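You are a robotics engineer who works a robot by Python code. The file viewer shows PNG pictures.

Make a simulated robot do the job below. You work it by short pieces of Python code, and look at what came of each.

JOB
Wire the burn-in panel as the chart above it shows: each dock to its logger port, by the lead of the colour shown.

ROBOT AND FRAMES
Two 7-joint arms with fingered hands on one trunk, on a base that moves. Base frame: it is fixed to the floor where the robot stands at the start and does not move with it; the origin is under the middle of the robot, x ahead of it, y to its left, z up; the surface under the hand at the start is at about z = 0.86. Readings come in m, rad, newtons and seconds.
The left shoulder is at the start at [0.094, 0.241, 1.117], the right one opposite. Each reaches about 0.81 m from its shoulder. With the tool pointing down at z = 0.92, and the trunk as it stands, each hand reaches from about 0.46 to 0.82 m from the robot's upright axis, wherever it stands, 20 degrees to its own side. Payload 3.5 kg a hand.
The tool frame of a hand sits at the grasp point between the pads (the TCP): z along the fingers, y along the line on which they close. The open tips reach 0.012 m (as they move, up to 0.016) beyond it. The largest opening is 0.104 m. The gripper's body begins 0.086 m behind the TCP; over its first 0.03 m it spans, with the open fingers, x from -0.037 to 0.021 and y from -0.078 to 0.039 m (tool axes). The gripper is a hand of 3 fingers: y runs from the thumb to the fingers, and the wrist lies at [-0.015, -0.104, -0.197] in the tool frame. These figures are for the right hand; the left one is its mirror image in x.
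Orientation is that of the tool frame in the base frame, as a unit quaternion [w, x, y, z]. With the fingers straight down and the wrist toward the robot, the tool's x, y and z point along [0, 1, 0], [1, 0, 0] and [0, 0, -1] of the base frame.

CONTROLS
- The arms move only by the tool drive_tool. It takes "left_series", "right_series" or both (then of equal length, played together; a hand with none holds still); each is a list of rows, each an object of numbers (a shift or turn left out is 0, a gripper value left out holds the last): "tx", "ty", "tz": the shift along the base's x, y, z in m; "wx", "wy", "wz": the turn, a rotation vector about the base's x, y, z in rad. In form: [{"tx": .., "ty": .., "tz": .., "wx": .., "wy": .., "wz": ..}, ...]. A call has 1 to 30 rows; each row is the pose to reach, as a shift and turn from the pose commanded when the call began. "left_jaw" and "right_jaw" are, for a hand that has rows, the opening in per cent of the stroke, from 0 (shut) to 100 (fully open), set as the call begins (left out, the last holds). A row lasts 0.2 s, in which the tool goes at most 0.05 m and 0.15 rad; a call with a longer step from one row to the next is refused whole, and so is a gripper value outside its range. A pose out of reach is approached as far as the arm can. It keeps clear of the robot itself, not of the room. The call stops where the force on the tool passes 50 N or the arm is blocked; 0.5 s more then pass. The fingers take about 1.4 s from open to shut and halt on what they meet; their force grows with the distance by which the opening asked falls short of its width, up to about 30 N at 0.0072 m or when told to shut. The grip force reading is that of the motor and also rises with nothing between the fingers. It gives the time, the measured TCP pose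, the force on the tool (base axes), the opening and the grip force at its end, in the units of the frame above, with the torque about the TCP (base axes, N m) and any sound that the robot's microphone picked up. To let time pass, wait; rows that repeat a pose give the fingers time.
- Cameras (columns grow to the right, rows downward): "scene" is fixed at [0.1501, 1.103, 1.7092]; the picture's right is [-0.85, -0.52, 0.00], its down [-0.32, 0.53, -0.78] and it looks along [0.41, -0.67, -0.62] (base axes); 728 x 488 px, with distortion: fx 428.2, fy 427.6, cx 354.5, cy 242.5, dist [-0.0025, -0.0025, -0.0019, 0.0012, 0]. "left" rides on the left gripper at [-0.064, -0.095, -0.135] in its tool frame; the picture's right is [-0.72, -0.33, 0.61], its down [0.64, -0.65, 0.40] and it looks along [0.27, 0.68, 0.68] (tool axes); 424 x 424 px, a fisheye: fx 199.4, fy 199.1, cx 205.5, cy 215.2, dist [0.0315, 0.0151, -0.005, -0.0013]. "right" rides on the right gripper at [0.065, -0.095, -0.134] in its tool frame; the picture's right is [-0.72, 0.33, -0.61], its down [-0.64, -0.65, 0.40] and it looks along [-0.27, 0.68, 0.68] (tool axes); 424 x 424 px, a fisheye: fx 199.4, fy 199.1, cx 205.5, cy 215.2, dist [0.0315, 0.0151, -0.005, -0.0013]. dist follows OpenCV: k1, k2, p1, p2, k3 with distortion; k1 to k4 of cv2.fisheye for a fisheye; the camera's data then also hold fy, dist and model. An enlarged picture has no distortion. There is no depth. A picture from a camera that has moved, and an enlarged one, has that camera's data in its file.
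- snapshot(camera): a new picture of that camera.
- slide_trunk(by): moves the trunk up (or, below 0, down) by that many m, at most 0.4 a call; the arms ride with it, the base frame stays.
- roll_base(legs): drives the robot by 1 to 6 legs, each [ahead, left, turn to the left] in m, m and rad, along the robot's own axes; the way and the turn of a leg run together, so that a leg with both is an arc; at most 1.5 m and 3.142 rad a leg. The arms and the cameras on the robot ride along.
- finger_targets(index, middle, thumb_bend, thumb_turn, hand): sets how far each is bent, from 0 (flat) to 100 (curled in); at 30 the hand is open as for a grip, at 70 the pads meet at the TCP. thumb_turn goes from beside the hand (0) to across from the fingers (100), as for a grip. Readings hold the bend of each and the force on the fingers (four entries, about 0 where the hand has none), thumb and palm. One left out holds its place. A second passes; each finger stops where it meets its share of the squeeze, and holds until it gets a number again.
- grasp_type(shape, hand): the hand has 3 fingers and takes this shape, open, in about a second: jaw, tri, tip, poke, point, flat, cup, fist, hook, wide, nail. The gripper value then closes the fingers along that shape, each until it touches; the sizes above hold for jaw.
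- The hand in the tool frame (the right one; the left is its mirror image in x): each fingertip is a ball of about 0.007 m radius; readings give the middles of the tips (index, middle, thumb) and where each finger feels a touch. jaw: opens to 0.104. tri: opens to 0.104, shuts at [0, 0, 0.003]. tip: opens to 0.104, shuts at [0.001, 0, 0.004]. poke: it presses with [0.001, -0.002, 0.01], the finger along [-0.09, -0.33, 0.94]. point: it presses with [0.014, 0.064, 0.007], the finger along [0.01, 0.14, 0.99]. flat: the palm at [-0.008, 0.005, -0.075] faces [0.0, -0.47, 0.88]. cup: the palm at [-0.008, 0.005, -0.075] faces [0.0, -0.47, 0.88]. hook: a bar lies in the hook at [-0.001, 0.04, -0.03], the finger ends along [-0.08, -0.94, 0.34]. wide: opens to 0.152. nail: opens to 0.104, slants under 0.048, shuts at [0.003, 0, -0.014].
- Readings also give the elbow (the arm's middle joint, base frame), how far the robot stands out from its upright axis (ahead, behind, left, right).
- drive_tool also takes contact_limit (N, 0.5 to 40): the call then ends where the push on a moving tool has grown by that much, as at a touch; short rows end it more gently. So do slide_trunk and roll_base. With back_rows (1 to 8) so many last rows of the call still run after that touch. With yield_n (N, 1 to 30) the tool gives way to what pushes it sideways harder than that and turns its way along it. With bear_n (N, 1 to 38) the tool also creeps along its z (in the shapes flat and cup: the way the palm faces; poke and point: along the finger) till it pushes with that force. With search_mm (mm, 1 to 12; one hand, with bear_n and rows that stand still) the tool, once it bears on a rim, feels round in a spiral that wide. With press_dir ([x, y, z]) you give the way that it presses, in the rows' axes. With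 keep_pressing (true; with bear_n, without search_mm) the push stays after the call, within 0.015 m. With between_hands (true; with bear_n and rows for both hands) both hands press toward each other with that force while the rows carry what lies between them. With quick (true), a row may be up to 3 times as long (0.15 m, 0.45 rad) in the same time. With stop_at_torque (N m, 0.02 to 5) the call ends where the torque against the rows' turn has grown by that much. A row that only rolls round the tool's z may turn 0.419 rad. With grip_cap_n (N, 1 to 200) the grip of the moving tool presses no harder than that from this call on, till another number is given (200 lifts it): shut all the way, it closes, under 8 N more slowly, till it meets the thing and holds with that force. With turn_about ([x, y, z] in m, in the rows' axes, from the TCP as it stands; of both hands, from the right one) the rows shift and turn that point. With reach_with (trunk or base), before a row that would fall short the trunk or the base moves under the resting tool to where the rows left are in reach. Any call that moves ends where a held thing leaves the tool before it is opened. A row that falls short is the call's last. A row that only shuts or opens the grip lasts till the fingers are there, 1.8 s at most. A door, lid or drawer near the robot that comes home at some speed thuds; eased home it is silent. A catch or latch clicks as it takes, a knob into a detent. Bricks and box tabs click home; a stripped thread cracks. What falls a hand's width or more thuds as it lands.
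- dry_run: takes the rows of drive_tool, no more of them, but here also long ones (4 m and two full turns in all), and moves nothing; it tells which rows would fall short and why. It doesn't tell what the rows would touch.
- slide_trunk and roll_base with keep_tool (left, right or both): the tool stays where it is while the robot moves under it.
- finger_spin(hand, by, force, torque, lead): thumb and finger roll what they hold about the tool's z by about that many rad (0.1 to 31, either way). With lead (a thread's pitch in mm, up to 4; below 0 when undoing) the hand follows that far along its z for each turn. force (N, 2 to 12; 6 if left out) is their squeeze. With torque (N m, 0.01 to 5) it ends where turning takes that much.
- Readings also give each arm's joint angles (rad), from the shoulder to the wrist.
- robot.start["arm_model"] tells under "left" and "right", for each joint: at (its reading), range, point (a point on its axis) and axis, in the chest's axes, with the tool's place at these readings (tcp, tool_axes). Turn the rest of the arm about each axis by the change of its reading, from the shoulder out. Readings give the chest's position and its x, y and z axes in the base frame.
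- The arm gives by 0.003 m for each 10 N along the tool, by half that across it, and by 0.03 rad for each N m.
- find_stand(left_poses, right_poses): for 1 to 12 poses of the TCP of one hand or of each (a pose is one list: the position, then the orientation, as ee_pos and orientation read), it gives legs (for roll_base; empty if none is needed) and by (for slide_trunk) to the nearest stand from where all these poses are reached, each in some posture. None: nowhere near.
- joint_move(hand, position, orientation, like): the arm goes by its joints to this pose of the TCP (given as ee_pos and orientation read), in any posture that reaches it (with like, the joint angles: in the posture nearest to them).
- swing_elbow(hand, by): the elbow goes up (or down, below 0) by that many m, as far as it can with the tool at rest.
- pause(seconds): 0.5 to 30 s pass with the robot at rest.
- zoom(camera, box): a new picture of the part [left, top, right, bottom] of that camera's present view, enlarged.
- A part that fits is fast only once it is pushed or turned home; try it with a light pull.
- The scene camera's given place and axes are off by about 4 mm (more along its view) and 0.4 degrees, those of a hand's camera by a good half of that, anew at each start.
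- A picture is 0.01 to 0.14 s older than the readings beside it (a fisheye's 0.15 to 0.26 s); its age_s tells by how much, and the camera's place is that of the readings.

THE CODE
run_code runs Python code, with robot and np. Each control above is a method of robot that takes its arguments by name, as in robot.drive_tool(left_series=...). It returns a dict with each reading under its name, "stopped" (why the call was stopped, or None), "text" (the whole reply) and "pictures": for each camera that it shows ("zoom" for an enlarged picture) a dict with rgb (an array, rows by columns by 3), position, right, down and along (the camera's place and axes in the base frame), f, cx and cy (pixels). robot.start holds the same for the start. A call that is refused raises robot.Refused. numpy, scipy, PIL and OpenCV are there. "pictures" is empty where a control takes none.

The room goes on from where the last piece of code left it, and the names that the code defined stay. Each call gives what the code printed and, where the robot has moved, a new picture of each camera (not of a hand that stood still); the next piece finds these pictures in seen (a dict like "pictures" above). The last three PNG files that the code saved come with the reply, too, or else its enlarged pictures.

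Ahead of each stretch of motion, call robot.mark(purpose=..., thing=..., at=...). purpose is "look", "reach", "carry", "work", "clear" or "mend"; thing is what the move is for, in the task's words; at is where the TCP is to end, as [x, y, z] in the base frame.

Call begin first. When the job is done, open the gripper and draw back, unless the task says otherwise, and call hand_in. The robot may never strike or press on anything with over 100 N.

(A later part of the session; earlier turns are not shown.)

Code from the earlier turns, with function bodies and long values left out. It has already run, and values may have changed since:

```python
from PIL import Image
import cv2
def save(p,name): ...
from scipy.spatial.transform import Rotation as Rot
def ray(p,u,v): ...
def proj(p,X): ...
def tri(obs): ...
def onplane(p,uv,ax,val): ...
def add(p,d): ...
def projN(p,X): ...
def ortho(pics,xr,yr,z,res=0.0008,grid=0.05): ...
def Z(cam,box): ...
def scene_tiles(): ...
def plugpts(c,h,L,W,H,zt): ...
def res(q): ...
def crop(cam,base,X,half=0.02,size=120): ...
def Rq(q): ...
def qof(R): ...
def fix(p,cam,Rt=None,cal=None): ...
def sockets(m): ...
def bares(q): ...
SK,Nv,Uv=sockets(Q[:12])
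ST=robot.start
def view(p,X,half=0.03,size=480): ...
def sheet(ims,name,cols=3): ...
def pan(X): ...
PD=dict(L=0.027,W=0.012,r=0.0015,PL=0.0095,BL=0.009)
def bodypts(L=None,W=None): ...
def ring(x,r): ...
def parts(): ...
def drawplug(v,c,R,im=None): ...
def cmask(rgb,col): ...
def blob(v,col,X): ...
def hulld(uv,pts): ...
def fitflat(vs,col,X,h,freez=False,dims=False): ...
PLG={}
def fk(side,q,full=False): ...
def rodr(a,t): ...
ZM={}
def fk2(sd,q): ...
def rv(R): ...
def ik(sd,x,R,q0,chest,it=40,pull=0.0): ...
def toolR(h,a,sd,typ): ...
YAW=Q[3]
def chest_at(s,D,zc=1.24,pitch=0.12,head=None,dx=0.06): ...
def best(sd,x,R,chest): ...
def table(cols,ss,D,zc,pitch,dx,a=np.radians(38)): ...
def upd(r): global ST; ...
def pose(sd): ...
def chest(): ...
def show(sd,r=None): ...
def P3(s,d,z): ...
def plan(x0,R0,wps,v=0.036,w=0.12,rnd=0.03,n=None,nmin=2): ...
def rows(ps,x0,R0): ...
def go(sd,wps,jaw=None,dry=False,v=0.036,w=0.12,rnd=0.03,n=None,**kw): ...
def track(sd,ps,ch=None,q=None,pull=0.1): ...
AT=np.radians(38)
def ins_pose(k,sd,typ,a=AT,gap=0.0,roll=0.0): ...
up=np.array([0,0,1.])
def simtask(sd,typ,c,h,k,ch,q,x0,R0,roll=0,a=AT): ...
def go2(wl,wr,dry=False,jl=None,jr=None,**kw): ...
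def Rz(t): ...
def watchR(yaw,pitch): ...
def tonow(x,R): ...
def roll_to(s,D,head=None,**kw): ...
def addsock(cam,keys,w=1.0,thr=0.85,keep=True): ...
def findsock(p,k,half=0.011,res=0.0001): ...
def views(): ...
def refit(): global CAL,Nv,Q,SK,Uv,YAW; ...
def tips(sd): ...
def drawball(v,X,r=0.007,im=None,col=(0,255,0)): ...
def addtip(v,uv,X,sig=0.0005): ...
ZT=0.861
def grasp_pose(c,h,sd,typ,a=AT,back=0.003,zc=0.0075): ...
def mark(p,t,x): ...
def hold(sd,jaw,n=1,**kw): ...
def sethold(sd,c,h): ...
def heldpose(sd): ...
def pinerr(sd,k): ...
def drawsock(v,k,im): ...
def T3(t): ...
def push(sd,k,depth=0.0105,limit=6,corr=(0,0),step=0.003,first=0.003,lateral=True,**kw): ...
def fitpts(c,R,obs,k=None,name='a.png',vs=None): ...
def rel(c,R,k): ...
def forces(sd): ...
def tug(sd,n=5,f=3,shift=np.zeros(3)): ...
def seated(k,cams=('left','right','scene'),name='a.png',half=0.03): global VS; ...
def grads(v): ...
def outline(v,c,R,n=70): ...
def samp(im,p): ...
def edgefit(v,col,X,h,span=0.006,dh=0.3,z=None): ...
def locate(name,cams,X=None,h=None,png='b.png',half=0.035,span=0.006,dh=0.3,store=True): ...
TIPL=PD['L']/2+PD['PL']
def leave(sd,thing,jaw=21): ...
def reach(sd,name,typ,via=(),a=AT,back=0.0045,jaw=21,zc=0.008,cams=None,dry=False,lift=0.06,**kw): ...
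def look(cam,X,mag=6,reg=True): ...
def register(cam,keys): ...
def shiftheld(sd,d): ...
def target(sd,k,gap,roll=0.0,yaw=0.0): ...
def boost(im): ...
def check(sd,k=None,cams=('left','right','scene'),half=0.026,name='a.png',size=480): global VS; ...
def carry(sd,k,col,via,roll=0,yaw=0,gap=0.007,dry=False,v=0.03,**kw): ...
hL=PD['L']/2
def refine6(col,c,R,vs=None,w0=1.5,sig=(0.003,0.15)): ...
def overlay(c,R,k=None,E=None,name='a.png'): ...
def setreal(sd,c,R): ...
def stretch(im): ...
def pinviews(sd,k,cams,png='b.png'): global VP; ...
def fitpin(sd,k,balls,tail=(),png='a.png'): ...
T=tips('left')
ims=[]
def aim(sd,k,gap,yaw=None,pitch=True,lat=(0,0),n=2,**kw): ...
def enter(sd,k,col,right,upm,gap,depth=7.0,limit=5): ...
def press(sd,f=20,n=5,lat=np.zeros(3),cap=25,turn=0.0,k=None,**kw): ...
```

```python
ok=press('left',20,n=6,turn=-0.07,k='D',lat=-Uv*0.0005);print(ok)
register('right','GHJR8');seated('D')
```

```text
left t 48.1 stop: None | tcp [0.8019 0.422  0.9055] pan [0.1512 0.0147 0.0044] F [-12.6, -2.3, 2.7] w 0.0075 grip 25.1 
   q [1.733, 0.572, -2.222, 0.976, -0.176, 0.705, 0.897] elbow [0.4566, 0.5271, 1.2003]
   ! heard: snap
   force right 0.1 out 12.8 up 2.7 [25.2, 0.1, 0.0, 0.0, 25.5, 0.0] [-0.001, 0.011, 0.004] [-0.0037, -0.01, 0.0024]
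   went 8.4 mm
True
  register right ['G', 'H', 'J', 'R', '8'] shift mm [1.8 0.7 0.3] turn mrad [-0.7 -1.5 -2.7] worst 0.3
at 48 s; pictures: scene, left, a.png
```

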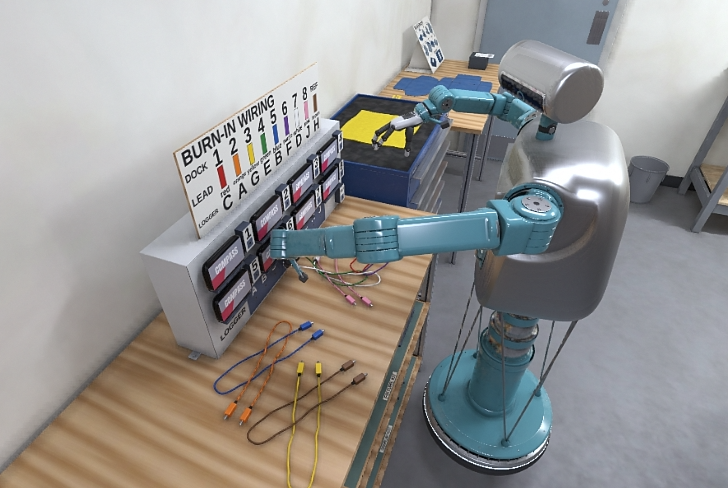

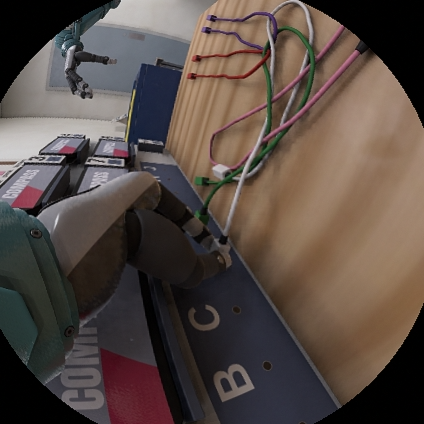

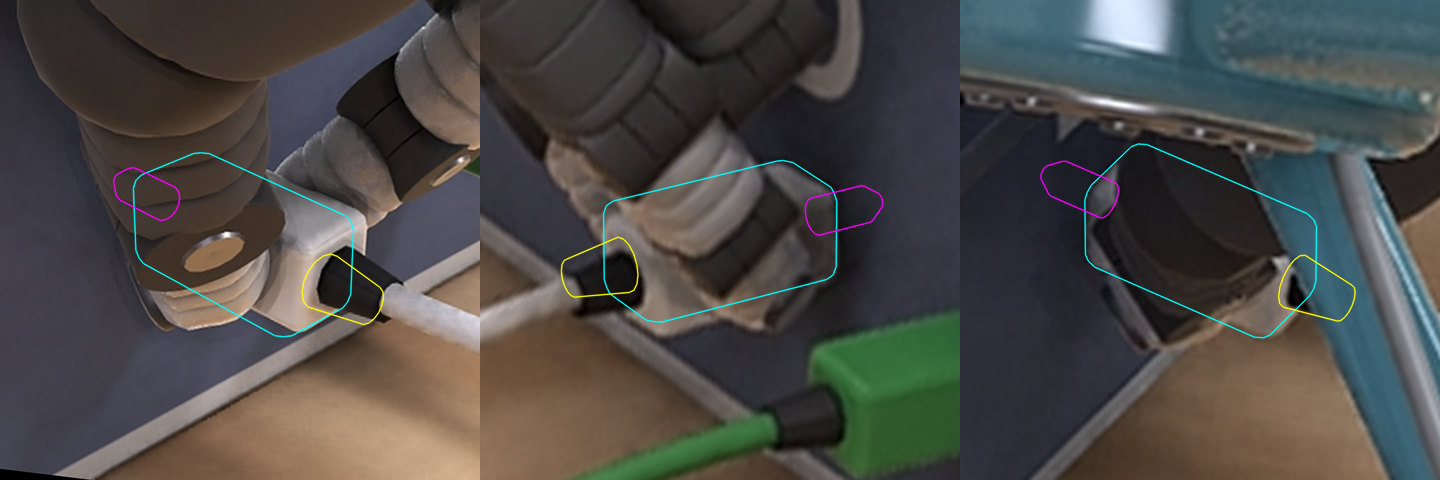

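```python
tug('left',n=4,f=2.5)
def tiles(cam,pts,mag=2.5): return [look(cam,np.array([p[0],p[1],ZT]),mag) for p in pts]
def topview(pics,xr,yr,name='top.png',res=0.0006): Image.fromarray(ortho(pics,xr,yr,ZT+0.005,res)).save(name)
register('right','GHJR8')
topview([look('right',P3(0.3,0.2,ZT),1)]+tiles('right',[(0.6,0.05),(0.6,0.3),(0.72,0.2)]),(0.44,0.88),(-0.06,0.5),'a.png')
topview([look('left',P3(0.3,0.2,ZT),1)]+tiles('left',[(0.58,0.3),(0.6,0.1),(0.72,0.25)]),(0.44,0.88),(-0.06,0.5),'b.png',0.0008)
```

```text
left t 49.4 stop: None | tcp [0.7981 0.4231 0.9048] pan [0.1495 0.0182 0.0037] F [3.4, 0.2, -0.3] w 0.0077 grip 25.6 
   q [1.751, 0.604, -2.229, 1.045, -0.187, 0.654, 0.901] elbow [0.4536, 0.5359, 1.2066]
   force right 0.4 out -3.4 up -0.3 [20.0, 0.0, 0.0, 0.0, 20.0, 0.0] [-0.001, 0.011, 0.004] [0.0008, -0.0113, 0.0022]
   mean [-0.34, -0.57, -0.11]
  register right ['G', 'H', 'J', 'R', '8'] shift mm [ 1.1  1.  -0.1] turn mrad [-1.4 -1.2 -1. ] worst 0.3
at 49 s; pictures: scene, left, a.png, b.png
```

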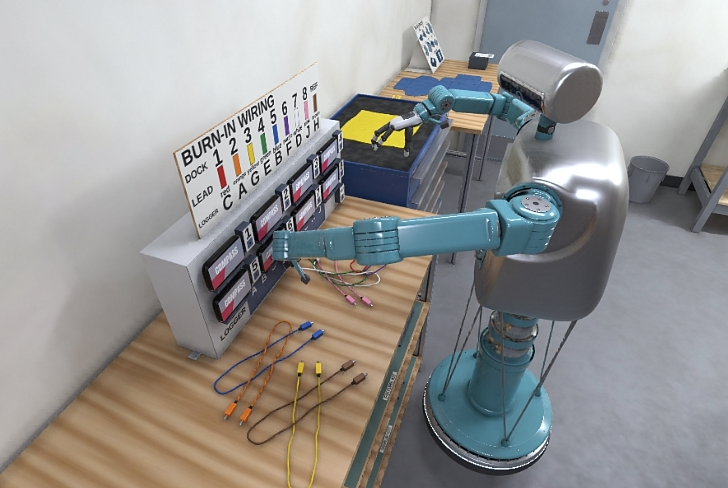

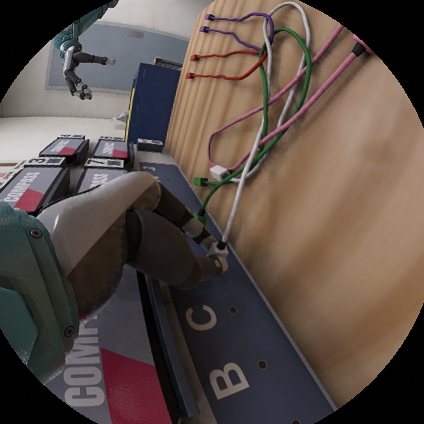

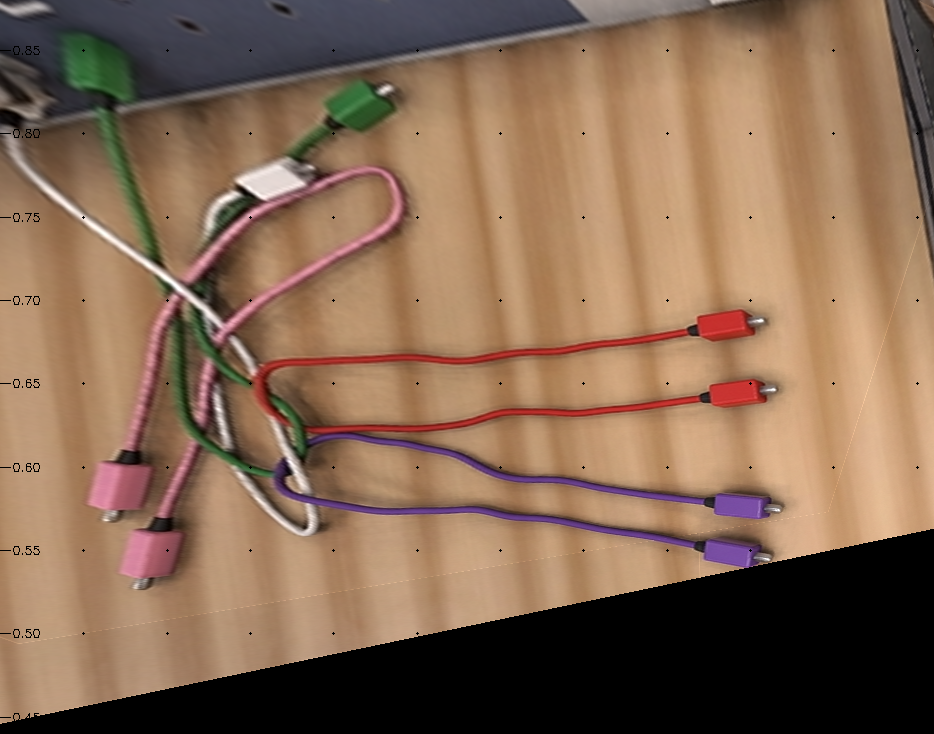

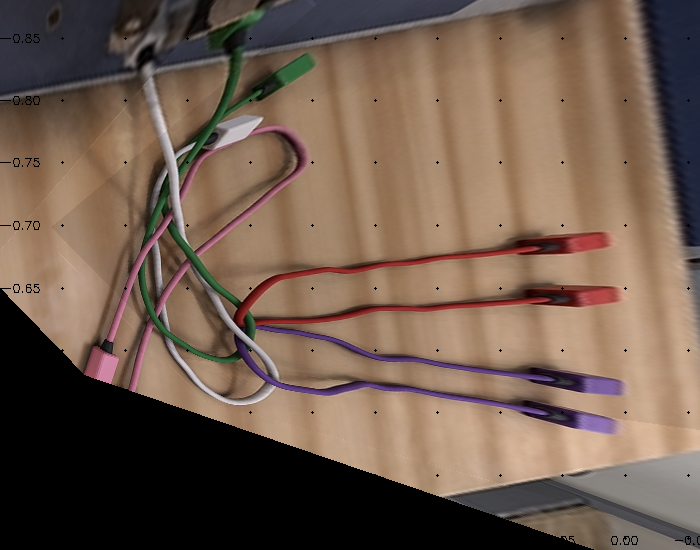

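```python
ims=[]
ims+=locate('red1',('right',),X=(0.685,0.016),h=-1.5,png=None,span=0.01)
ims+=locate('red2',('right',),X=(0.644,0.009),h=-1.52,png=None,span=0.01)
ims+=locate('purple1',('right',),X=(0.577,0.006),h=-1.65,png=None,span=0.01)
ims+=locate('purple2',('right',),X=(0.548,0.013),h=-1.72,png=None,span=0.01)
ims+=locate('pink1',('scene',),X=(0.588,0.378),h=2.9,png=None,span=0.015)
ims+=locate('pink2',('scene',),X=(0.548,0.359),h=2.8,png=None,span=0.015)
sheet(ims,'a.png',3)
def stand_chest(s,D,head=None):
    cp,C=chest();bx,by,bh=ST['robot x, y, heading'];T=Rz((YAW if head is None else head)-bh)
    return P3(s,D,0)+T@(cp-[bx,by,0]),T@C
def options(name,k,stands,a=AT,combos=(('left','N'),('left','F'),('right','N'),('right','F'))):
    print(name,'->',k,stands)
    for sd,typ in combos:
        row=[]
        for st in stands:
            ch=stand_chest(*st);b1=best(sd,*grasp_pose(*PLG[name],sd,typ,a),ch);b2=best(sd,*ins_pose(k,sd,typ,a),ch)
            row.append('%5s/%5s'%tuple('--' if b is None else '%.2f'%b[0] for b in(b1,b2)))
        xg,Rg=grasp_pose(*PLG[name],sd,typ,a);w=pan(xg+Rg@np.array([0,-0.137,-0.241]))
        print('  ',sd.ljust(5),typ,' | '.join(row),'  wrist s,d',w[:2].round(2))
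stands=[(0.37,0.665),(0.45,0.665),(0.3,0.665),(0.2,0.665),(0.1,0.665),(0.2,0.75),(0.37,0.75)]
for n_,k in[('purple1','F'),('red1','C'),('red2','C'),('pink1','J')]: options(n_,k,stands)
```

```text
red1 right [0.6769 0.0309 0.867 ] -103.3 deg, err 0.11, edges 0.10
   red2 right [0.6384 0.023  0.867 ] -90.9 deg, err 0.10, edges 0.12
   purple1 right [0.5809 0.0161 0.867 ] -81.1 deg, err 0.01, edges 0.42
numpy/_core/fromnumeric.py:3860: RuntimeWarning: Mean of empty slice.
  return _methods._mean(a, axis=axis, dtype=dtype,
numpy/_core/_methods.py:144: RuntimeWarning: invalid value encountered in scalar divide
  ret = ret.dtype.type(ret / rcount)
   purple2 right [0.5346 0.0198 0.867 ] -115.7 deg, err nan, edges 0.00
   pink1 scene [0.5995 0.3834 0.867 ] 162.2 deg, err 0.14, edges 0.59
   pink2 scene [0.5503 0.3849 0.867 ] 163.2 deg, err 0.02, edges 0.34
purple1 -> F [(0.37, 0.665), (0.45, 0.665), (0.3, 0.665), (0.2, 0.665), (0.1, 0.665), (0.2, 0.75), (0.37, 0.75)]
   left  N  0.40/ 0.86 |  0.66/ 0.88 |  0.12/ 0.82 |    --/ 0.53 |    --/ 0.14 |    --/   -- |    --/ 0.07   wrist s,d [0.36 0.16]
   left  F  0.19/ 0.41 | -0.01/ 0.50 |  0.25/ 0.16 |    --/   -- |    --/   -- |    --/   -- |  0.44/   --   wrist s,d [0.36 0.44]
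   right N  0.07/ 0.28 |  0.10/   -- | -0.09/ 0.53 | -0.22/ 0.82 | -0.21/ 0.87 |  0.05/-0.19 |  0.24/   --   wrist s,d [0.36 0.44]
   right F  0.24/   -- |  0.12/   -- |  0.27/   -- |  0.23/ 0.16 |  0.17/ 0.49 |  0.10/   -- |    --/   --   wrist s,d [0.36 0.16]
red1 -> C [(0.37, 0.665), (0.45, 0.665), (0.3, 0.665), (0.2, 0.665), (0.1, 0.665), (0.2, 0.75), (0.37, 0.75)]
   left  N    --/ 0.80 |    --/ 0.59 |    --/ 0.88 |    --/ 0.87 |    --/ 0.68 |    --/ 0.05 |    --/   --   wrist s,d [0.43 0.02]
   left  F  0.53/ 0.45 |  0.47/ 0.43 |  0.34/ 0.50 |    --/ 0.34 |    --/   -- |    --/   -- |  0.40/ 0.31   wrist s,d [0.32 0.27]
   right N  0.10/   -- |  0.00/   -- |  0.20/   -- |  0.32/ 0.36 |  0.29/ 0.68 |  0.36/   -- |  0.16/   --   wrist s,d [0.32 0.27]
   right F    --/   -- |    --/   -- |    --/   -- |    --/   -- |    --/   -- |    --/   -- |    --/   --   wrist s,d [0.43 0.02]
red2 -> C [(0.37, 0.665), (0.45, 0.665), (0.3, 0.665), (0.2, 0.665), (0.1, 0.665), (0.2, 0.75), (0.37, 0.75)]
   left  N    --/ 0.80 |  0.40/ 0.59 |    --/ 0.88 |    --/ 0.87 |    --/ 0.68 |    --/ 0.05 |    --/   --   wrist s,d [0.39 0.08]
   left  F  0.40/ 0.45 |  0.21/ 0.43 |  0.31/ 0.50 |  0.01/ 0.34 |    --/   -- |    --/   -- |  0.46/ 0.31   wrist s,d [0.34 0.35]
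   right N  0.16/   -- |  0.05/   -- |  0.17/   -- |  0.04/ 0.36 |  0.03/ 0.68 |  0.37/   -- |  0.21/   --   wrist s,d [0.34 0.35]
   right F  0.04/   -- |    --/   -- |  0.11/   -- |  0.12/   -- |  0.11/   -- |    --/   -- |    --/   --   wrist s,d [0.39 0.08]
pink1 -> J [(0.37, 0.665), (0.45, 0.665), (0.3, 0.665), (0.2, 0.665), (0.1, 0.665), (0.2, 0.75), (0.37, 0.75)]
   left  N  0.14/ 0.59 |  0.17/ 0.82 |  0.08/ 0.36 |    --/   -- |    --/   -- |    --/   -- |  0.14/   --   wrist s,d [0.35 0.15]
   left  F    --/   -- |    --/ 0.16 |    --/   -- |    --/   -- |    --/   -- |    --/   -- |    --/   --   wrist s,d [0.11 0.02]
   right N    --/ 0.77 |    --/ 0.53 |    --/ 0.87 |    --/ 0.88 |    --/ 0.72 |    --/-0.14 |    --/   --   wrist s,d [0.11 0.02]
   right F  0.01/ 0.06 |    --/   -- |  0.33/ 0.35 |  0.63/ 0.51 |  0.75/ 0.40 |    --/ 0.04 |    --/   --   wrist s,d [0.35 0.15]
at 49 s; pictures: a.png
```

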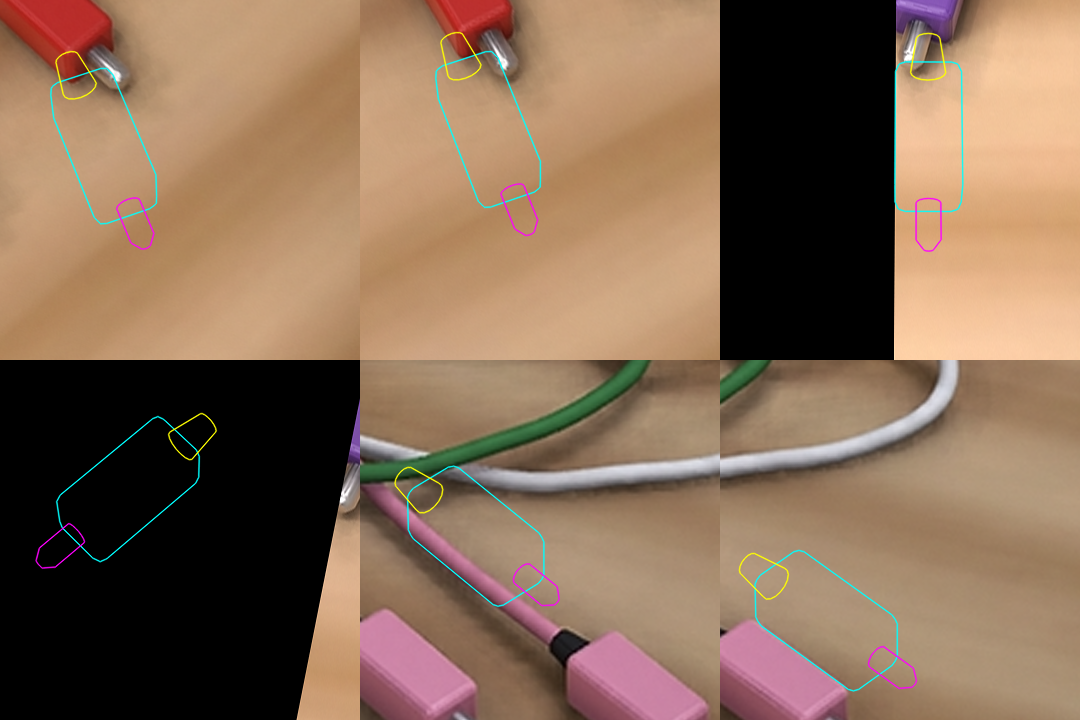

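```python
def ortho(pics,xr,yr,z,res=0.0008,grid=0.05):
    xs=np.arange(xr[1],xr[0],-res); ys=np.arange(yr[1],yr[0],-res)
    X=np.stack(list(np.meshgrid(xs,ys,indexing='ij'))+[np.full((len(xs),len(ys)),z)],-1)
    out=np.full((len(xs),len(ys),3),200,np.uint8)
    for p in pics:
        uv=projN(p,X).astype(np.float32); h,w=p['rgb'].shape[:2]
        im=cv2.remap(p['rgb'],uv[...,0],uv[...,1],cv2.INTER_CUBIC)
        m=(uv[...,0]>=0)&(uv[...,0]<w-1)&(uv[...,1]>=0)&(uv[...,1]<h-1)&(im.max(-1)>3)
        out[m]=im[m]
    for x in np.arange(np.ceil(xr[0]/grid)*grid,xr[1],grid):
        r=int(round((xr[1]-x)/res)); cv2.putText(out,'%.2f'%x,(2,r+4),0,0.4,(0,0,0),1)
        for y in np.arange(np.ceil(yr[0]/grid)*grid,yr[1],grid): cv2.circle(out,(int(round((yr[1]-y)/res)),r),1,(0,0,0),-1)
    for y in np.arange(np.ceil(yr[0]/grid)*grid,yr[1],grid):
        c=int(round((yr[1]-y)/res)); cv2.putText(out,'%.2f'%y,(c-15,len(xs)-6),0,0.4,(0,0,0),1)
    return out
def find(name,cam,X=None,h=None,png=None,dh=0.35,snap=True):
    X0,h0=PLG[name];X=X0 if X is None else np.array([X[0],X[1],ZT+0.006]);h=h0 if h is None else np.radians(h)
    if snap:
        v=view(look(cam,X,5),X,0.045,360);b=blob(v,name[:-1],X)
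        if b is not None: X=onplane(v,b[1],2,ZT+0.006)
    return locate(name,(cam,),X,h,png,half=0.03,span=0.004,dh=dh)
ims=find('red1','right',(0.685,0.065),-85)+find('red2','right',(0.644,0.058),-87)+find('purple1','right',(0.577,0.055),-95)+find('purple2','scene',(0.548,0.062),-98)+find('pink1','scene',(0.585,0.425),165)+find('pink2','scene',(0.547,0.408),160)
sheet([cv2.resize(i,(240,240)) for i in ims],'a.png',6)
for n_,k in[('purple1','F'),('purple2','F'),('red1','C'),('red2','C'),('pink1','J'),('pink2','J')]: options(n_,k,stands)
```

```text
red1 right [0.6846 0.0635 0.867 ] -81.2 deg, err 0.04, edges 1.00
   red2 right [0.644  0.0563 0.867 ] -82.7 deg, err 0.05, edges 1.00
   purple1 right [0.5758 0.0671 0.867 ] -87.0 deg, err 0.22, edges 0.32
   purple2 scene [0.5499 0.0681 0.867 ] -80.8 deg, err nan, edges 0.00
   pink1 scene [0.59   0.4236 0.867 ] 162.1 deg, err 0.05, edges 1.00
   pink2 scene [0.5497 0.4058 0.867 ] 163.1 deg, err 0.04, edges 1.00
purple1 -> F [(0.37, 0.665), (0.45, 0.665), (0.3, 0.665), (0.2, 0.665), (0.1, 0.665), (0.2, 0.75), (0.37, 0.75)]
   left  N  0.51/ 0.86 |  0.61/ 0.88 |  0.25/ 0.82 |    --/ 0.53 |    --/ 0.14 |    --/   -- | -0.16/ 0.07   wrist s,d [0.33 0.15]
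   left  F  0.08/ 0.41 | -0.06/ 0.50 |  0.27/ 0.16 |  0.17/   -- |    --/   -- |  0.15/   -- |  0.35/   --   wrist s,d [0.29 0.42]
   right N  0.11/ 0.28 |    --/   -- |  0.09/ 0.53 | -0.11/ 0.82 | -0.19/ 0.87 |  0.17/-0.19 |  0.12/   --   wrist s,d [0.29 0.42]
   right F  0.17/   -- |    --/   -- |  0.24/   -- |  0.25/ 0.16 |  0.19/ 0.49 |  0.05/   -- |    --/   --   wrist s,d [0.33 0.15]
purple2 -> F [(0.37, 0.665), (0.45, 0.665), (0.3, 0.665), (0.2, 0.665), (0.1, 0.665), (0.2, 0.75), (0.37, 0.75)]
   left  N  0.62/ 0.86 |  0.55/ 0.88 |  0.39/ 0.82 |    --/ 0.53 |    --/ 0.14 |    --/   -- |  0.44/ 0.07   wrist s,d [0.3  0.19]
   left  F -0.01/ 0.41 | -0.17/ 0.50 |  0.18/ 0.16 |  0.13/   -- |    --/   -- |  0.14/   -- |  0.22/   --   wrist s,d [0.3  0.46]
   right N  0.14/ 0.28 |    --/   -- | -0.02/ 0.53 | -0.23/ 0.82 | -0.30/ 0.87 |  0.03/-0.19 |  0.13/   --   wrist s,d [0.3  0.46]
   right F  0.24/   -- |    --/   -- |  0.31/   -- |  0.31/ 0.16 |  0.22/ 0.49 |  0.13/   -- |    --/   --   wrist s,d [0.3  0.19]
red1 -> C [(0.37, 0.665), (0.45, 0.665), (0.3, 0.665), (0.2, 0.665), (0.1, 0.665), (0.2, 0.75), (0.37, 0.75)]
   left  N    --/ 0.80 |  0.25/ 0.59 |    --/ 0.88 |    --/ 0.87 |    --/ 0.68 |    --/ 0.05 |    --/   --   wrist s,d [0.33 0.05]
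   left  F  0.45/ 0.45 |  0.28/ 0.43 |  0.33/ 0.50 |  0.03/ 0.34 |    --/   -- |    --/   -- |  0.46/ 0.31   wrist s,d [0.33 0.33]
   right N  0.20/   -- |  0.07/   -- |  0.31/   -- |  0.17/ 0.36 |  0.14/ 0.68 |  0.49/   -- |  0.25/   --   wrist s,d [0.33 0.33]
   right F    --/   -- |    --/   -- |    --/   -- |  0.04/   -- |  0.08/   -- |    --/   -- |    --/   --   wrist s,d [0.33 0.05]
red2 -> C [(0.37, 0.665), (0.45, 0.665), (0.3, 0.665), (0.2, 0.665), (0.1, 0.665), (0.2, 0.75), (0.37, 0.75)]
   left  N  0.29/ 0.80 |  0.53/ 0.59 |    --/ 0.88 |    --/ 0.87 |    --/ 0.68 |    --/ 0.05 |    --/   --   wrist s,d [0.34 0.09]
   left  F  0.31/ 0.45 |  0.15/ 0.43 |  0.35/ 0.50 |  0.07/ 0.34 |    --/   -- |    --/   -- |  0.50/ 0.31   wrist s,d [0.32 0.36]
   right N  0.17/   -- |  0.07/   -- |  0.18/   -- |  0.03/ 0.36 |  0.00/ 0.68 |  0.36/   -- |  0.22/   --   wrist s,d [0.32 0.36]
   right F    --/   -- |    --/   -- |  0.07/   -- |  0.12/   -- |  0.13/   -- |    --/   -- |    --/   --   wrist s,d [0.34 0.09]
pink1 -> J [(0.37, 0.665), (0.45, 0.665), (0.3, 0.665), (0.2, 0.665), (0.1, 0.665), (0.2, 0.75), (0.37, 0.75)]
   left  N  0.16/ 0.59 |  0.17/ 0.82 |  0.12/ 0.36 |  0.02/   -- |    --/   -- |    --/   -- |  0.17/   --   wrist s,d [0.3  0.15]
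   left  F    --/   -- |    --/ 0.16 |    --/   -- |    --/   -- |    --/   -- |    --/   -- |    --/   --   wrist s,d [0.06 0.02]
   right N    --/ 0.77 |    --/ 0.53 |    --/ 0.87 |    --/ 0.88 |    --/ 0.72 |    --/-0.14 |    --/   --   wrist s,d [0.06 0.02]
   right F    --/ 0.06 |    --/   -- |  0.18/ 0.35 |  0.52/ 0.51 |  0.78/ 0.40 |    --/ 0.04 |    --/   --   wrist s,d [0.3  0.15]
pink2 -> J [(0.37, 0.665), (0.45, 0.665), (0.3, 0.665), (0.2, 0.665), (0.1, 0.665), (0.2, 0.75), (0.37, 0.75)]
   left  N  0.16/ 0.59 |  0.15/ 0.82 |  0.14/ 0.36 |  0.04/   -- |    --/   -- |    --/   -- |  0.14/   --   wrist s,d [0.31 0.19]
   left  F  0.32/   -- |  0.19/ 0.16 |  0.23/   -- |  0.26/   -- |    --/   -- |    --/   -- |    --/   --   wrist s,d [0.07 0.07]
   right N    --/ 0.77 |    --/ 0.53 |    --/ 0.87 |    --/ 0.88 |    --/ 0.72 |    --/-0.14 |    --/   --   wrist s,d [0.07 0.07]
   right F  0.07/ 0.06 |    --/   -- |  0.34/ 0.35 |  0.64/ 0.51 |  0.65/ 0.40 |  0.37/ 0.04 |    --/   --   wrist s,d [0.31 0.19]
at 49 s; pictures: a.png
```

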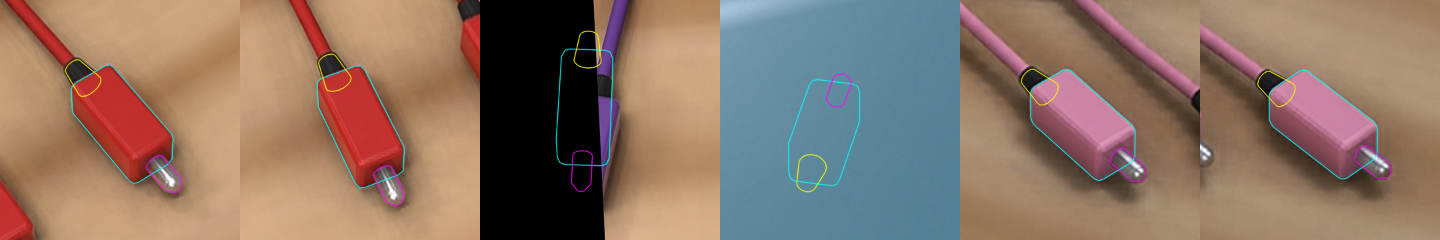

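```python
ims=find('blue1','scene')+find('blue2','scene')+find('orange1','scene');sheet(ims,'a.png')
options('blue1','B',[(0.37,0.665),(0.3,0.665),(0.25,0.665)],combos=(('left','F'),))
x,R=pose('left');xg,Rg=grasp_pose(*PLG['blue1'],'left','F')
ps=reach('left','blue1','F',via=[(x-R[:,2]*0.05,R)],back=0.002,zc=0.009,dry=True)
for s_ in(0.37,0.30):
    ch=stand_chest(s_,0.665);print(s_);q=track('left',ps,ch)
    for roll in(0,-0.4):
        xi,Ri=ins_pose('B','left','F',roll=roll);print(' roll',roll,'wrist',pan(xi+Ri@[0,-0.137,-0.241]));track('left',plan(xg,Rg,[(xg+up*0.05,Rg),(xi-Nv*0.04,Ri),(xi,Ri)]),ch,q,pull=0)
```

```text
blue1 scene [0.6392 0.5605 0.867 ] -114.5 deg, err 0.09, edges 1.00
   blue2 scene [0.5969 0.5678 0.867 ] -104.5 deg, err 0.05, edges 1.00
   orange1 scene [0.6369 0.8313 0.867 ] 100.5 deg, err 0.05, edges 1.00
blue1 -> B [(0.37, 0.665), (0.3, 0.665), (0.25, 0.665)]
   left  F  0.06/ 0.39 |  0.55/ 0.48 |  0.73/ 0.50   wrist s,d [-0.22  0.18]
20 every row is in reach
left fingertips at the last pose, as now bent (base frame): [[0.648, 0.556, 0.87], [0.655, 0.603, 0.914], [0.629, 0.568, 0.871]]
  track: err 0.0000 margin 0.38 (end 0.42) elbow z min 1.115 [ 1.27  0.8  -1.49  0.45 -0.59  1.41  2.15]
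0.37
  track: err 0.0000 margin 0.38 (end 0.44) elbow z min 1.116 [ 1.27  0.8  -1.49  0.48 -0.59  1.4   2.16]
 roll 0 wrist [0.187  0.1673 0.1931]
  track: err 0.0513 margin 0.00 (end 0.06) elbow z min 1.124 [ 1.61  0.58 -1.98  1.41  0.68 -1.4   2.94]
 roll -0.4 wrist [0.101  0.1673 0.2312]
  track: err 0.0694 margin 0.00 (end 0.05) elbow z min 1.124 [ 1.68  0.74 -1.99  1.45  0.92 -1.05  2.95]
0.3
  track: err 0.0000 margin 0.34 (end 0.68) elbow z min 1.132 [ 1.32  0.92 -1.63  0.95 -0.55  1.08  2.33]
 roll 0 wrist [0.187  0.1673 0.1931]
  track: err 0.0301 margin 0.00 (end 0.06) elbow z min 1.139 [ 1.52  0.43 -1.84  1.35  0.64 -1.55  2.94]
 roll -0.4 wrist [0.101  0.1673 0.2312]
  track: err 0.0183 margin 0.00 (end 0.05) elbow z min 1.139 [ 1.49  0.63 -1.69  1.46  0.79 -1.28  2.95]
at 49 s; pictures: scene, a.png
```

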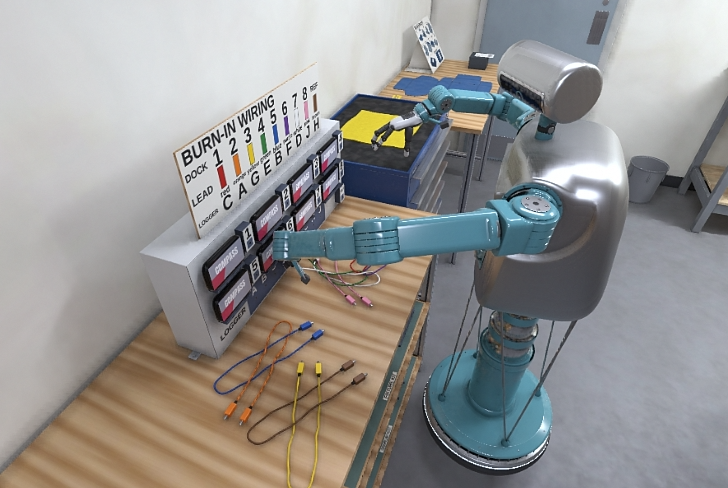

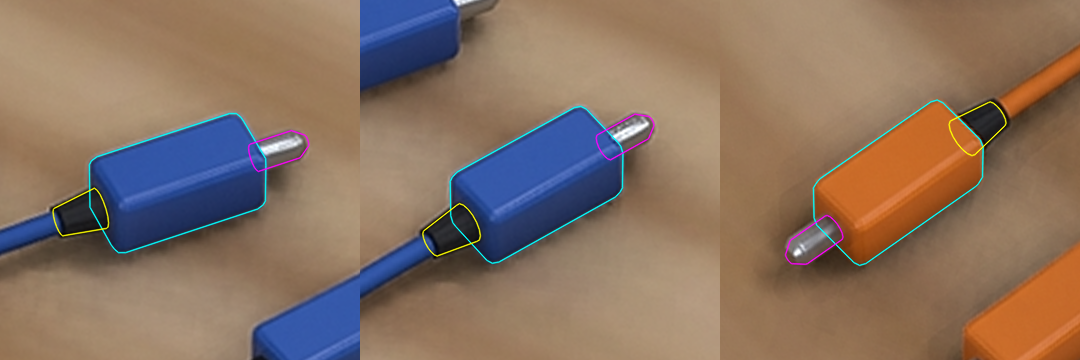

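```python
HS=np.array([[0,0.018,0.003,.009],[0,-0.02,0.003,.009],[0,0.04,-0.02,.011],[-0.011,0.03,-0.022,.011],[0,0.035,-0.06,.018],[0,-0.035,-0.03,.013],[0,-0.05,-0.07,.022],[-0.005,-0.02,-0.1,.035],[-0.008,-0.05,-0.13,.04],[-0.015,-0.104,-0.197,.045],[0.065,-0.095,-0.134,.02],[0.04,-0.1,-0.165,.015]])
def clear(sd,x,R,P=None):
    S=HS*([1,1,1,1] if sd=='right' else [-1,1,1,1]);C=x+S[:,:3]@R.T;r=S[:,3]
    if P is not None:
        C=np.vstack([C,[P[5]+(P[3]-P[5])*f for f in(0,.33,.66,1)]]);r=np.r_[r,.05,.05,.055,.065]
    s=(C-SK['A'])@Uv;d=-(C-SK['A'])@Nv;z=C[:,2]
    dp=np.where(z+r*0.7>0.955,d-0.024,d)-r;dp=np.where(z-r>1.17,d+0.04-r,dp);dp=np.where((s-r>0.58)|(s+r<-0.18),np.maximum(dp,0.05),dp)
    dt=np.where(d-r<0.387,z-ZT-r,0.3)
    return dp.min(),dt[2:].min()
def track(sd,ps,ch=None,q=None,pull=0.0):
    q=np.array(ST[sd+'_joint angles'] if q is None else q);ch=ch or chest();rg=ZM[sd][4];out=[]
    for x,R in ps:
        q,e,P=ik(sd,x,R,q,ch,14,pull);out.append((e,np.minimum(q-rg[:,0],rg[:,1]-q).min(),P[3][2])+clear(sd,x,R,P))
    o=np.array(out);print('  track: err %.4f margin %.2f (end %.2f) elbow z %.3f panel %.3f bench %.3f'%(o[:,0].max(),o[:,1].min(),o[-1,1],o[:,2].min(),o[:,3].min(),o[:,4].min()),q.round(2));return q
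def jsim(sd,q0,q1,ch):
    o=[]
    for f in np.linspace(0,1,9):
        x,R,P,_=fk2(sd,np.array(q0)*(1-f)+np.array(q1)*f);x=ch[1]@x+ch[0];R=ch[1]@R;P=P@ch[1].T+ch[0];o.append(np.r_[pan(x)[:2],x[2],clear(sd,x,R,P)])
    print(np.array(o).T.round(3))
ch=stand_chest(0.30,0.665)
xr=x-R[:,2]*0.05;xr2=P3(0.13,0.16,0.99)
q0=track('left',plan(x,R,[(xr,R),(xr2,R)]))
xh=xg+up*0.09
q1,e,P=ik('left',xh,Rg,[0.89,0.77,-0.51,0.83,1.78,-1.46,-0.67],ch,40,0.2);print(q1,e,P[3])
jsim('left',q0,q1,ch)
q2=track('left',plan(xh,Rg,[(xg,Rg)]),ch,q1)
xi,Ri=ins_pose('B','left','F');q3=track('left',plan(xg,Rg,[(xg+up*0.05,Rg),(xi-Nv*0.04,Ri),(xi,Ri)]),ch,q2)
xo,Ro=grasp_pose(*PLG['orange1'],'left','N');q4=track('left',plan(xi,Ri,[(xi-Ri[:,2]*0.1,Ri),(xo+up*0.09,Ro),(xo,Ro)]),ch,q3)
xi,Ri=ins_pose('A','left','N');q5=track('left',plan(xo,Ro,[(xo+up*0.05,Ro),(xi-Nv*0.04,Ri),(xi,Ri)]),ch,q4)
```

```text
track: err 0.0029 margin 0.00 (end 0.00) elbow z 1.217 panel 0.010 bench 0.063 [ 2.34  1.01 -2.57  1.89 -0.53  0.42  1.27]
[ 0.9283  0.8425 -0.4967  1.1419  1.7966 -1.472  -0.3662] 1.7555326866002736e-15 [0.3347 0.6526 1.0796]
[[ 0.058  0.089  0.08   0.04  -0.007 -0.038 -0.043 -0.028 -0.017]
 [ 0.161  0.079  0.013 -0.03  -0.042 -0.021  0.025  0.086  0.147]
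 [ 0.992  1.05   1.097  1.111  1.086  1.034  0.983  0.956  0.961]
 [ 0.124  0.043 -0.027 -0.074 -0.093 -0.084 -0.046  0.001  0.055]
 [ 0.137  0.19   0.214  0.226  0.218  0.177  0.134  0.099  0.1  ]]
  track: err 0.0000 margin 0.55 (end 0.61) elbow z 1.052 panel 0.055 bench 0.010 [ 0.86  0.74 -0.52  0.93  1.77 -1.4  -0.59]
  track: err 0.0000 margin 0.28 (end 0.36) elbow z 0.966 panel 0.006 bench 0.025 [ 0.82  0.16 -0.57  1.35 -0.39 -1.65  2.16]
  track: err 0.0000 margin 0.04 (end 1.04) elbow z 0.986 panel 0.016 bench 0.015 [ 0.75  1.01 -0.72  1.37  0.33 -0.97  0.26]
  track: err 0.0000 margin 0.87 (end 1.09) elbow z 1.084 panel 0.008 bench 0.030 [ 1.08  0.78 -0.92  1.12  1.78 -0.9  -1.84]
at 49 s; pictures: none, as the robot has not moved
```

```python
x,R=pose('left');xr2=P3(0.10,0.11,0.975)
mark('clear','white plug in port D',xr2)
hold('left',21)
go('left',[(x-R[:,2]*0.04,R),(xr2,Rz(0.25)@R)])
xo,Ro=grasp_pose(*PLG['orange1'],'left','N',back=0.002,zc=0.009);mark('reach','plug of the orange lead',xo)
roll_to(0.29,0.665)
seated('D',('scene','right'),'b.png')
ps=reach('left','orange1','N',back=0.002,zc=0.009,dry=True)
```

```text
left t 50.9 stop: None | tcp [0.7958 0.422  0.9055] pan [0.1502 0.0207 0.0044] F [0.9, -0.6, 1.0] w 0.0231 grip 0.1 
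   q [1.752, 0.606, -2.231, 1.049, -0.188, 0.656, 0.901] elbow [0.4536, 0.5359, 1.2066]
   fingers [0.0, 0.1, 0.0, 0.0, 0.0, 0.1] [[0.0004, 0.0178, 0.0045], [0.0087, -0.0036, -0.0485], [0.0001, -0.0193, 0.0017]]
left t 52.8 stop: None | tcp [0.6983 0.4559 0.9747] pan [0.0997 0.1107 0.0736] F [0.5, -0.6, -0.6] w 0.0229 grip 0.1 
   q [2.168, 1.002, -2.429, 1.754, -0.791, 0.333, 1.63] elbow [0.3451, 0.6079, 1.271]
base None [0.1839, 0.1745, 0.175] [ 0.2866  0.6665 -0.9011] chest [0.2244, 0.1802, 1.2127]
18 left hand would fall short: row 14, 15, 16, 17, 18 (row 14: joint 5, 7 at its end (1 is at the shoulder); short by 0.011 m and 0.052 rad; another posture of the arm reaches the last pose; with reach_with the robot looks for a place from which the rows are in reach)
left fingertips at the last pose, as now bent (base frame): [[0.656, 0.833, 0.87], [0.639, 0.805, 0.916], [0.62, 0.825, 0.871]]
  track: err 0.0370 margin 0.00 (end 0.00) elbow z 1.017 panel 0.039 bench 0.016 [ 0.54  0.75 -0.21  1.39 -2.86  1.06  3.  ]
at 54 s; pictures: scene, right, left, b.png
```

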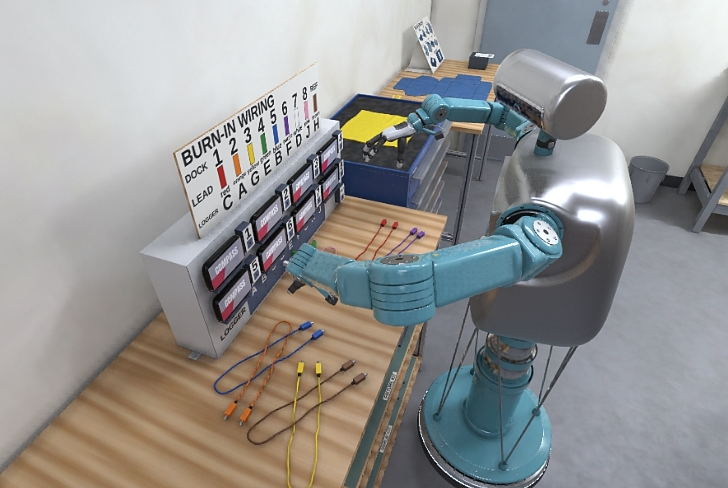

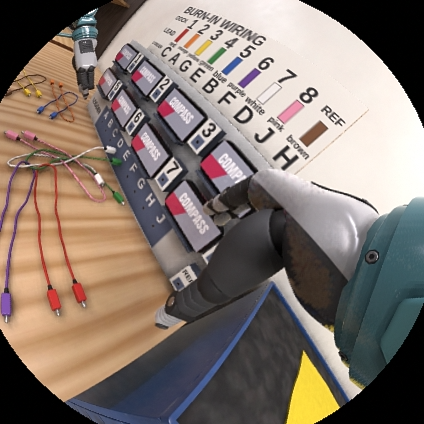

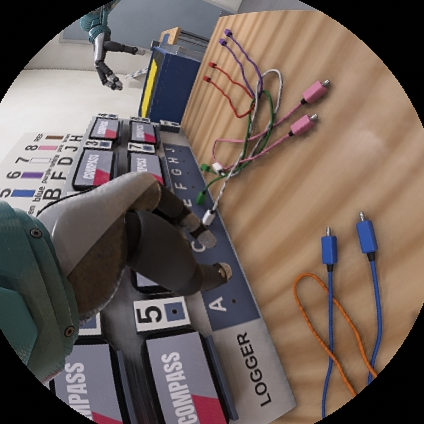

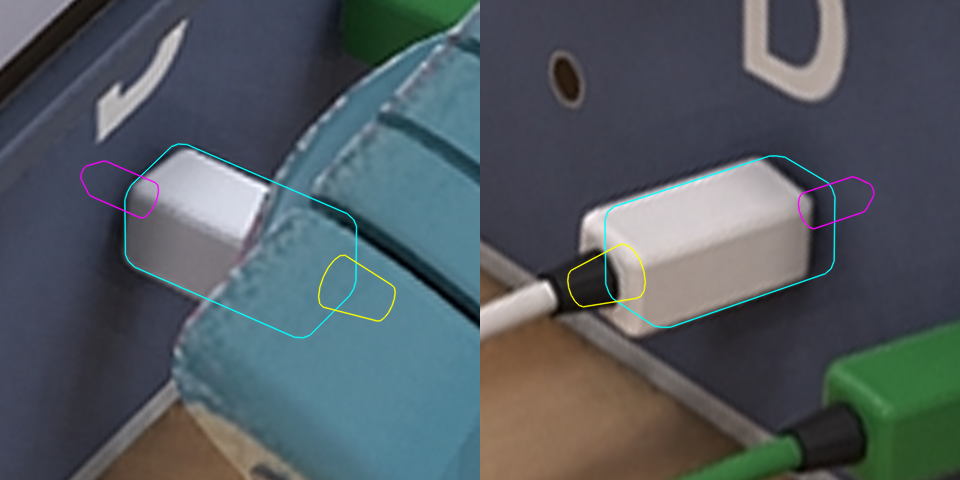

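```python
ch=chest();q0=np.array(ST['left_joint angles']);xh=xo+up*0.09
for g in([0.75,1.01,-0.72,1.37,0.33,-0.97,0.26],[1.1,1.2,-1.2,1.4,0.2,-0.9,0.7],[1.6,1.3,-1.8,1.4,0.0,-0.9,1.3]):
    q1,e,P=ik('left',xh,Ro,g,ch,40);print(q1.round(2),'%.4f'%e,'elbow',P[3]);jsim('left',q0,q1,ch)
```

```text
[ 0.86  1.09 -0.68  1.53  0.46 -1.17  0.16] 0.0000 elbow [0.2766 0.6968 1.1103]
[[ 0.017  0.048  0.046  0.014 -0.041 -0.109 -0.177 -0.235 -0.277]
 [ 0.113  0.065  0.023 -0.01  -0.027 -0.024 -0.     0.044  0.104]
 [ 0.974  1.012  1.049  1.076  1.084  1.072  1.042  1.003  0.963]
 [ 0.076  0.027 -0.017 -0.052 -0.072 -0.074 -0.06  -0.016  0.05 ]
 [ 0.12   0.153  0.17   0.174  0.176  0.172  0.164  0.142  0.106]]
[ 1.23  1.2  -1.22  1.53  0.57 -1.07  0.35] 0.0000 elbow [0.2779 0.7092 1.158 ]
[[ 0.017  0.031  0.018 -0.018 -0.071 -0.132 -0.192 -0.241 -0.277]
 [ 0.113  0.07   0.033  0.004 -0.01  -0.007  0.014  0.053  0.104]
 [ 0.974  1.004  1.032  1.051  1.055  1.045  1.023  0.993  0.963]
 [ 0.076  0.032 -0.008 -0.039 -0.056 -0.059 -0.047  0.038  0.05 ]
 [ 0.12   0.146  0.167  0.167  0.166  0.163  0.157  0.134  0.106]]
[ 1.72  1.2  -1.89  1.53  0.66 -0.96  0.53] 0.0000 elbow [0.2873 0.7113 1.205 ]
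[[ 0.017  0.016 -0.005 -0.043 -0.093 -0.148 -0.201 -0.245 -0.277]
 [ 0.113  0.076  0.043  0.018  0.005  0.007  0.026  0.059  0.104]
 [ 0.974  0.998  1.02   1.034  1.038  1.03   1.013  0.989  0.963]
 [ 0.076  0.037  0.001 -0.026 -0.042 -0.047 -0.036  0.042  0.05 ]
 [ 0.12   0.142  0.158  0.167  0.166  0.163  0.15   0.131  0.106]]
at 54 s; pictures: none, as the robot has not moved
```

```python
def wristpath(sd,q0,q1,xs,ch):
    "tool on the given points, joints as near as can be to the straight line from q0 to q1"
    ps=[];n=len(xs);cp,C=ch;qs=[]
    for i,x in enumerate(xs):
        f=(i+1)/n;qr=q0*(1-f)+q1*f;q=qr.copy();W=np.diag([1,1,1,1,.02,.02,.02])
        for _ in range(15):
            xe,Re,P,A=fk2(sd,q);J=np.cross(A,xe-P).T;q=q+W@J.T@np.linalg.solve(J@W@J.T+1e-6*np.eye(3),C.T@(x-cp)-xe)
        ps.append((x,C@fk2(sd,q)[1]));qs.append(q)
    return ps,np.array(qs)
x0,R0=pose('left')
for g in([0.86,1.09,-0.68,1.53,0.46,-1.17,0.16],[1.23,1.2,-1.22,1.53,0.57,-1.07,0.35],[1.72,1.2,-1.89,1.53,0.66,-0.96,0.53]):
    q1=ik('left',xo+up*0.06,Ro,g,ch,40)[0];n=15;xs=[x0+(xo+up*0.06-x0)*f-Nv*0.03*np.sin(np.pi*f) for f in (1-np.cos(np.pi*np.arange(1,n+1)/n))/4+np.arange(1,n+1)/n/2]
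    ps,qs=wristpath('left',q0,q1,xs,ch);ps+=[(xo+up*d,Ro) for d in(0.032,0.012,0.004,0)]
    print(max(np.linalg.norm(rv(ps[i+1][1]@ps[i][1].T)) for i in range(len(ps)-1)),robot.dry_run(left_series=rows(ps,x0,R0))['text'][:230]);track('left',ps)
    globals()['PS%d'%int(g[0]*2.4)]=ps
```

```text
0.15845391641766382 every row is in reach
left fingertips at the last pose, as now bent (base frame): [[0.656, 0.833, 0.87], [0.639, 0.805, 0.916], [0.62, 0.825, 0.871]]
  track: err 0.0000 margin 0.00 (end 0.04) elbow z 1.205 panel 0.050 bench 0.016 [ 1.88  0.96 -2.52  1.39  0.55 -0.7   1.07]
0.14538053555554253 every row is in reach
left fingertips at the last pose, as now bent (base frame): [[0.656, 0.833, 0.87], [0.639, 0.805, 0.916], [0.62, 0.825, 0.871]]
  track: err 0.0001 margin 0.00 (end 0.04) elbow z 1.211 panel 0.050 bench 0.016 [ 1.88  0.96 -2.52  1.39  0.55 -0.7   1.07]
0.1376925981200015 every row is in reach
left fingertips at the last pose, as now bent (base frame): [[0.656, 0.833, 0.87], [0.639, 0.805, 0.916], [0.62, 0.825, 0.871]]
  track: err 0.0017 margin 0.00 (end 0.04) elbow z 1.213 panel 0.050 bench 0.016 [ 1.88  0.96 -2.52  1.39  0.55 -0.7   1.07]
at 54 s; pictures: scene
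```

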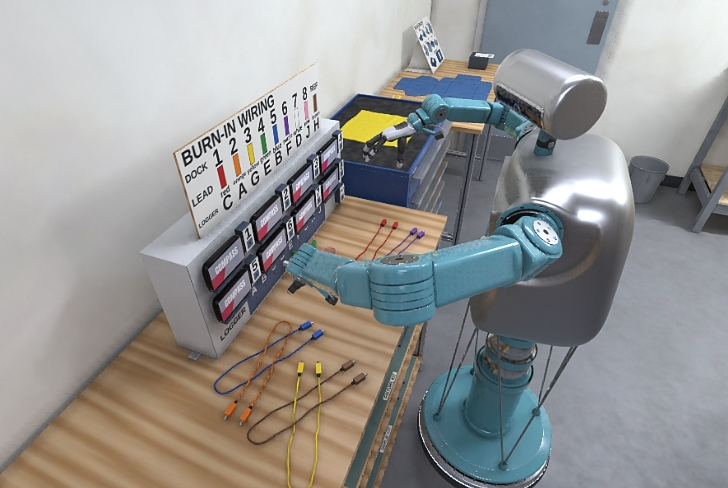

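```python
def settle(sd,name,typ,a=AT,back=0.002,cams=None,dz=0.0065):
    xg,Rg=grasp_pose(*PLG[name],sd,typ,a,back,dz);x0,R0=pose(sd)
    n=max(2,int(np.ceil(np.linalg.norm(xg-x0)/0.005)));ps=[]
    for i in range(1,n+1):
        f=min(1,2*i/n);p=x0+(xg-x0)*f;p[2]=x0[2]+(xg[2]-x0[2])*i/n;ps.append((p,Rot.from_rotvec(rv(Rg@R0.T)*f).as_matrix()@R0))
    upd(robot.drive_tool(**{sd+'_series':rows(ps,x0,R0)},contact_limit=2.5));show(sd);print('   tips z',tips(sd)[[0,2],2])
    c,h=PLG[name];sheet([drawplug(v,c,Rz(h)) for v in[view(look(cm,c),c,0.03,400) for cm in(cams or(sd,'scene'))]],'a.png')
ps=PS2[:-2]
upd(robot.drive_tool(left_series=rows(ps,x0,R0)));show('left')
upd(robot.swing_elbow(hand='left',by=-0.11));show('left')
settle('left','orange1','N')
```

```text
Traceback (most recent call last):
  File "code63", line 10, in <module>
    upd(robot.drive_tool(left_series=rows(ps,x0,R0)));show('left')
        ~~~~~~~~~~~~~~~~^^^^^^^^^^^^^^^^^^^^^^^^^^^^
Refused: row 1 steps farther than a row can; nothing moved
at 54 s; pictures: scene
```

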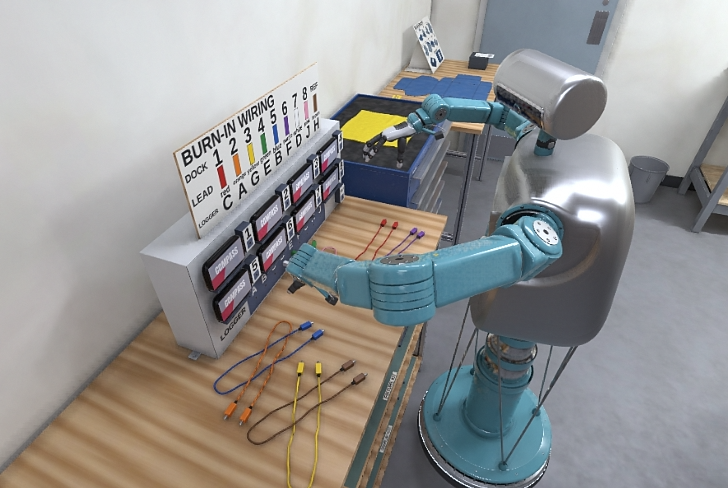

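```python
def split(ps,x0,R0,v=0.045,w=0.135):
    o=[];px,pR=x0,R0
    for x,R in ps:
        r=rv(R@pR.T);n=int(np.ceil(max(np.linalg.norm(x-px)/v,np.linalg.norm(r)/w,1e-6)))
        o+=[(px+(x-px)*i/n,Rot.from_rotvec(r*i/n).as_matrix()@pR) for i in range(1,n+1)];px,pR=x,R
    return o
ps=split(PS2[:-2],x0,R0,w=0.148);print(len(ps),robot.dry_run(left_series=rows(ps,x0,R0))['text'][:60])
upd(robot.drive_tool(left_series=rows(ps,x0,R0)));show('left')
upd(robot.swing_elbow(hand='left',by=-0.10));show('left')
settle('left','orange1','N')
```

```text
18 every row is in reach
left fingertips at the last pose, as n
left t 58.1 stop: None | tcp [0.6391 0.8282 0.8839] pan [-0.2772  0.1038 -0.0172] F [0.6, 0.0, 0.9] w 0.0229 grip 0.1 
   q [1.644, 1.093, -2.075, 1.4, 0.539, -0.805, 0.796] elbow [0.3151, 0.7012, 1.1918]
left t 60.2 stop: None | tcp [0.6386 0.8283 0.8838] pan [-0.2774  0.1043 -0.0173] F [-0.1, -0.1, -0.1] w 0.0229 grip 0.0 
   q [0.841, 1.058, -0.873, 1.407, 0.377, -0.99, 0.326] elbow [0.2793, 0.6921, 1.0983]
left t 61.3 stop: None | tcp [0.6392 0.8269 0.8714] pan [-0.2759  0.1039 -0.0297] F [0.0, 0.3, 2.1] w 0.0229 grip 0.1 
   q [0.826, 1.04, -0.878, 1.382, 0.349, -0.967, 0.347] elbow [0.2866, 0.6881, 1.0895]
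   tips z [0.8681 0.8701]
at 61 s; pictures: scene, left, a.png
```

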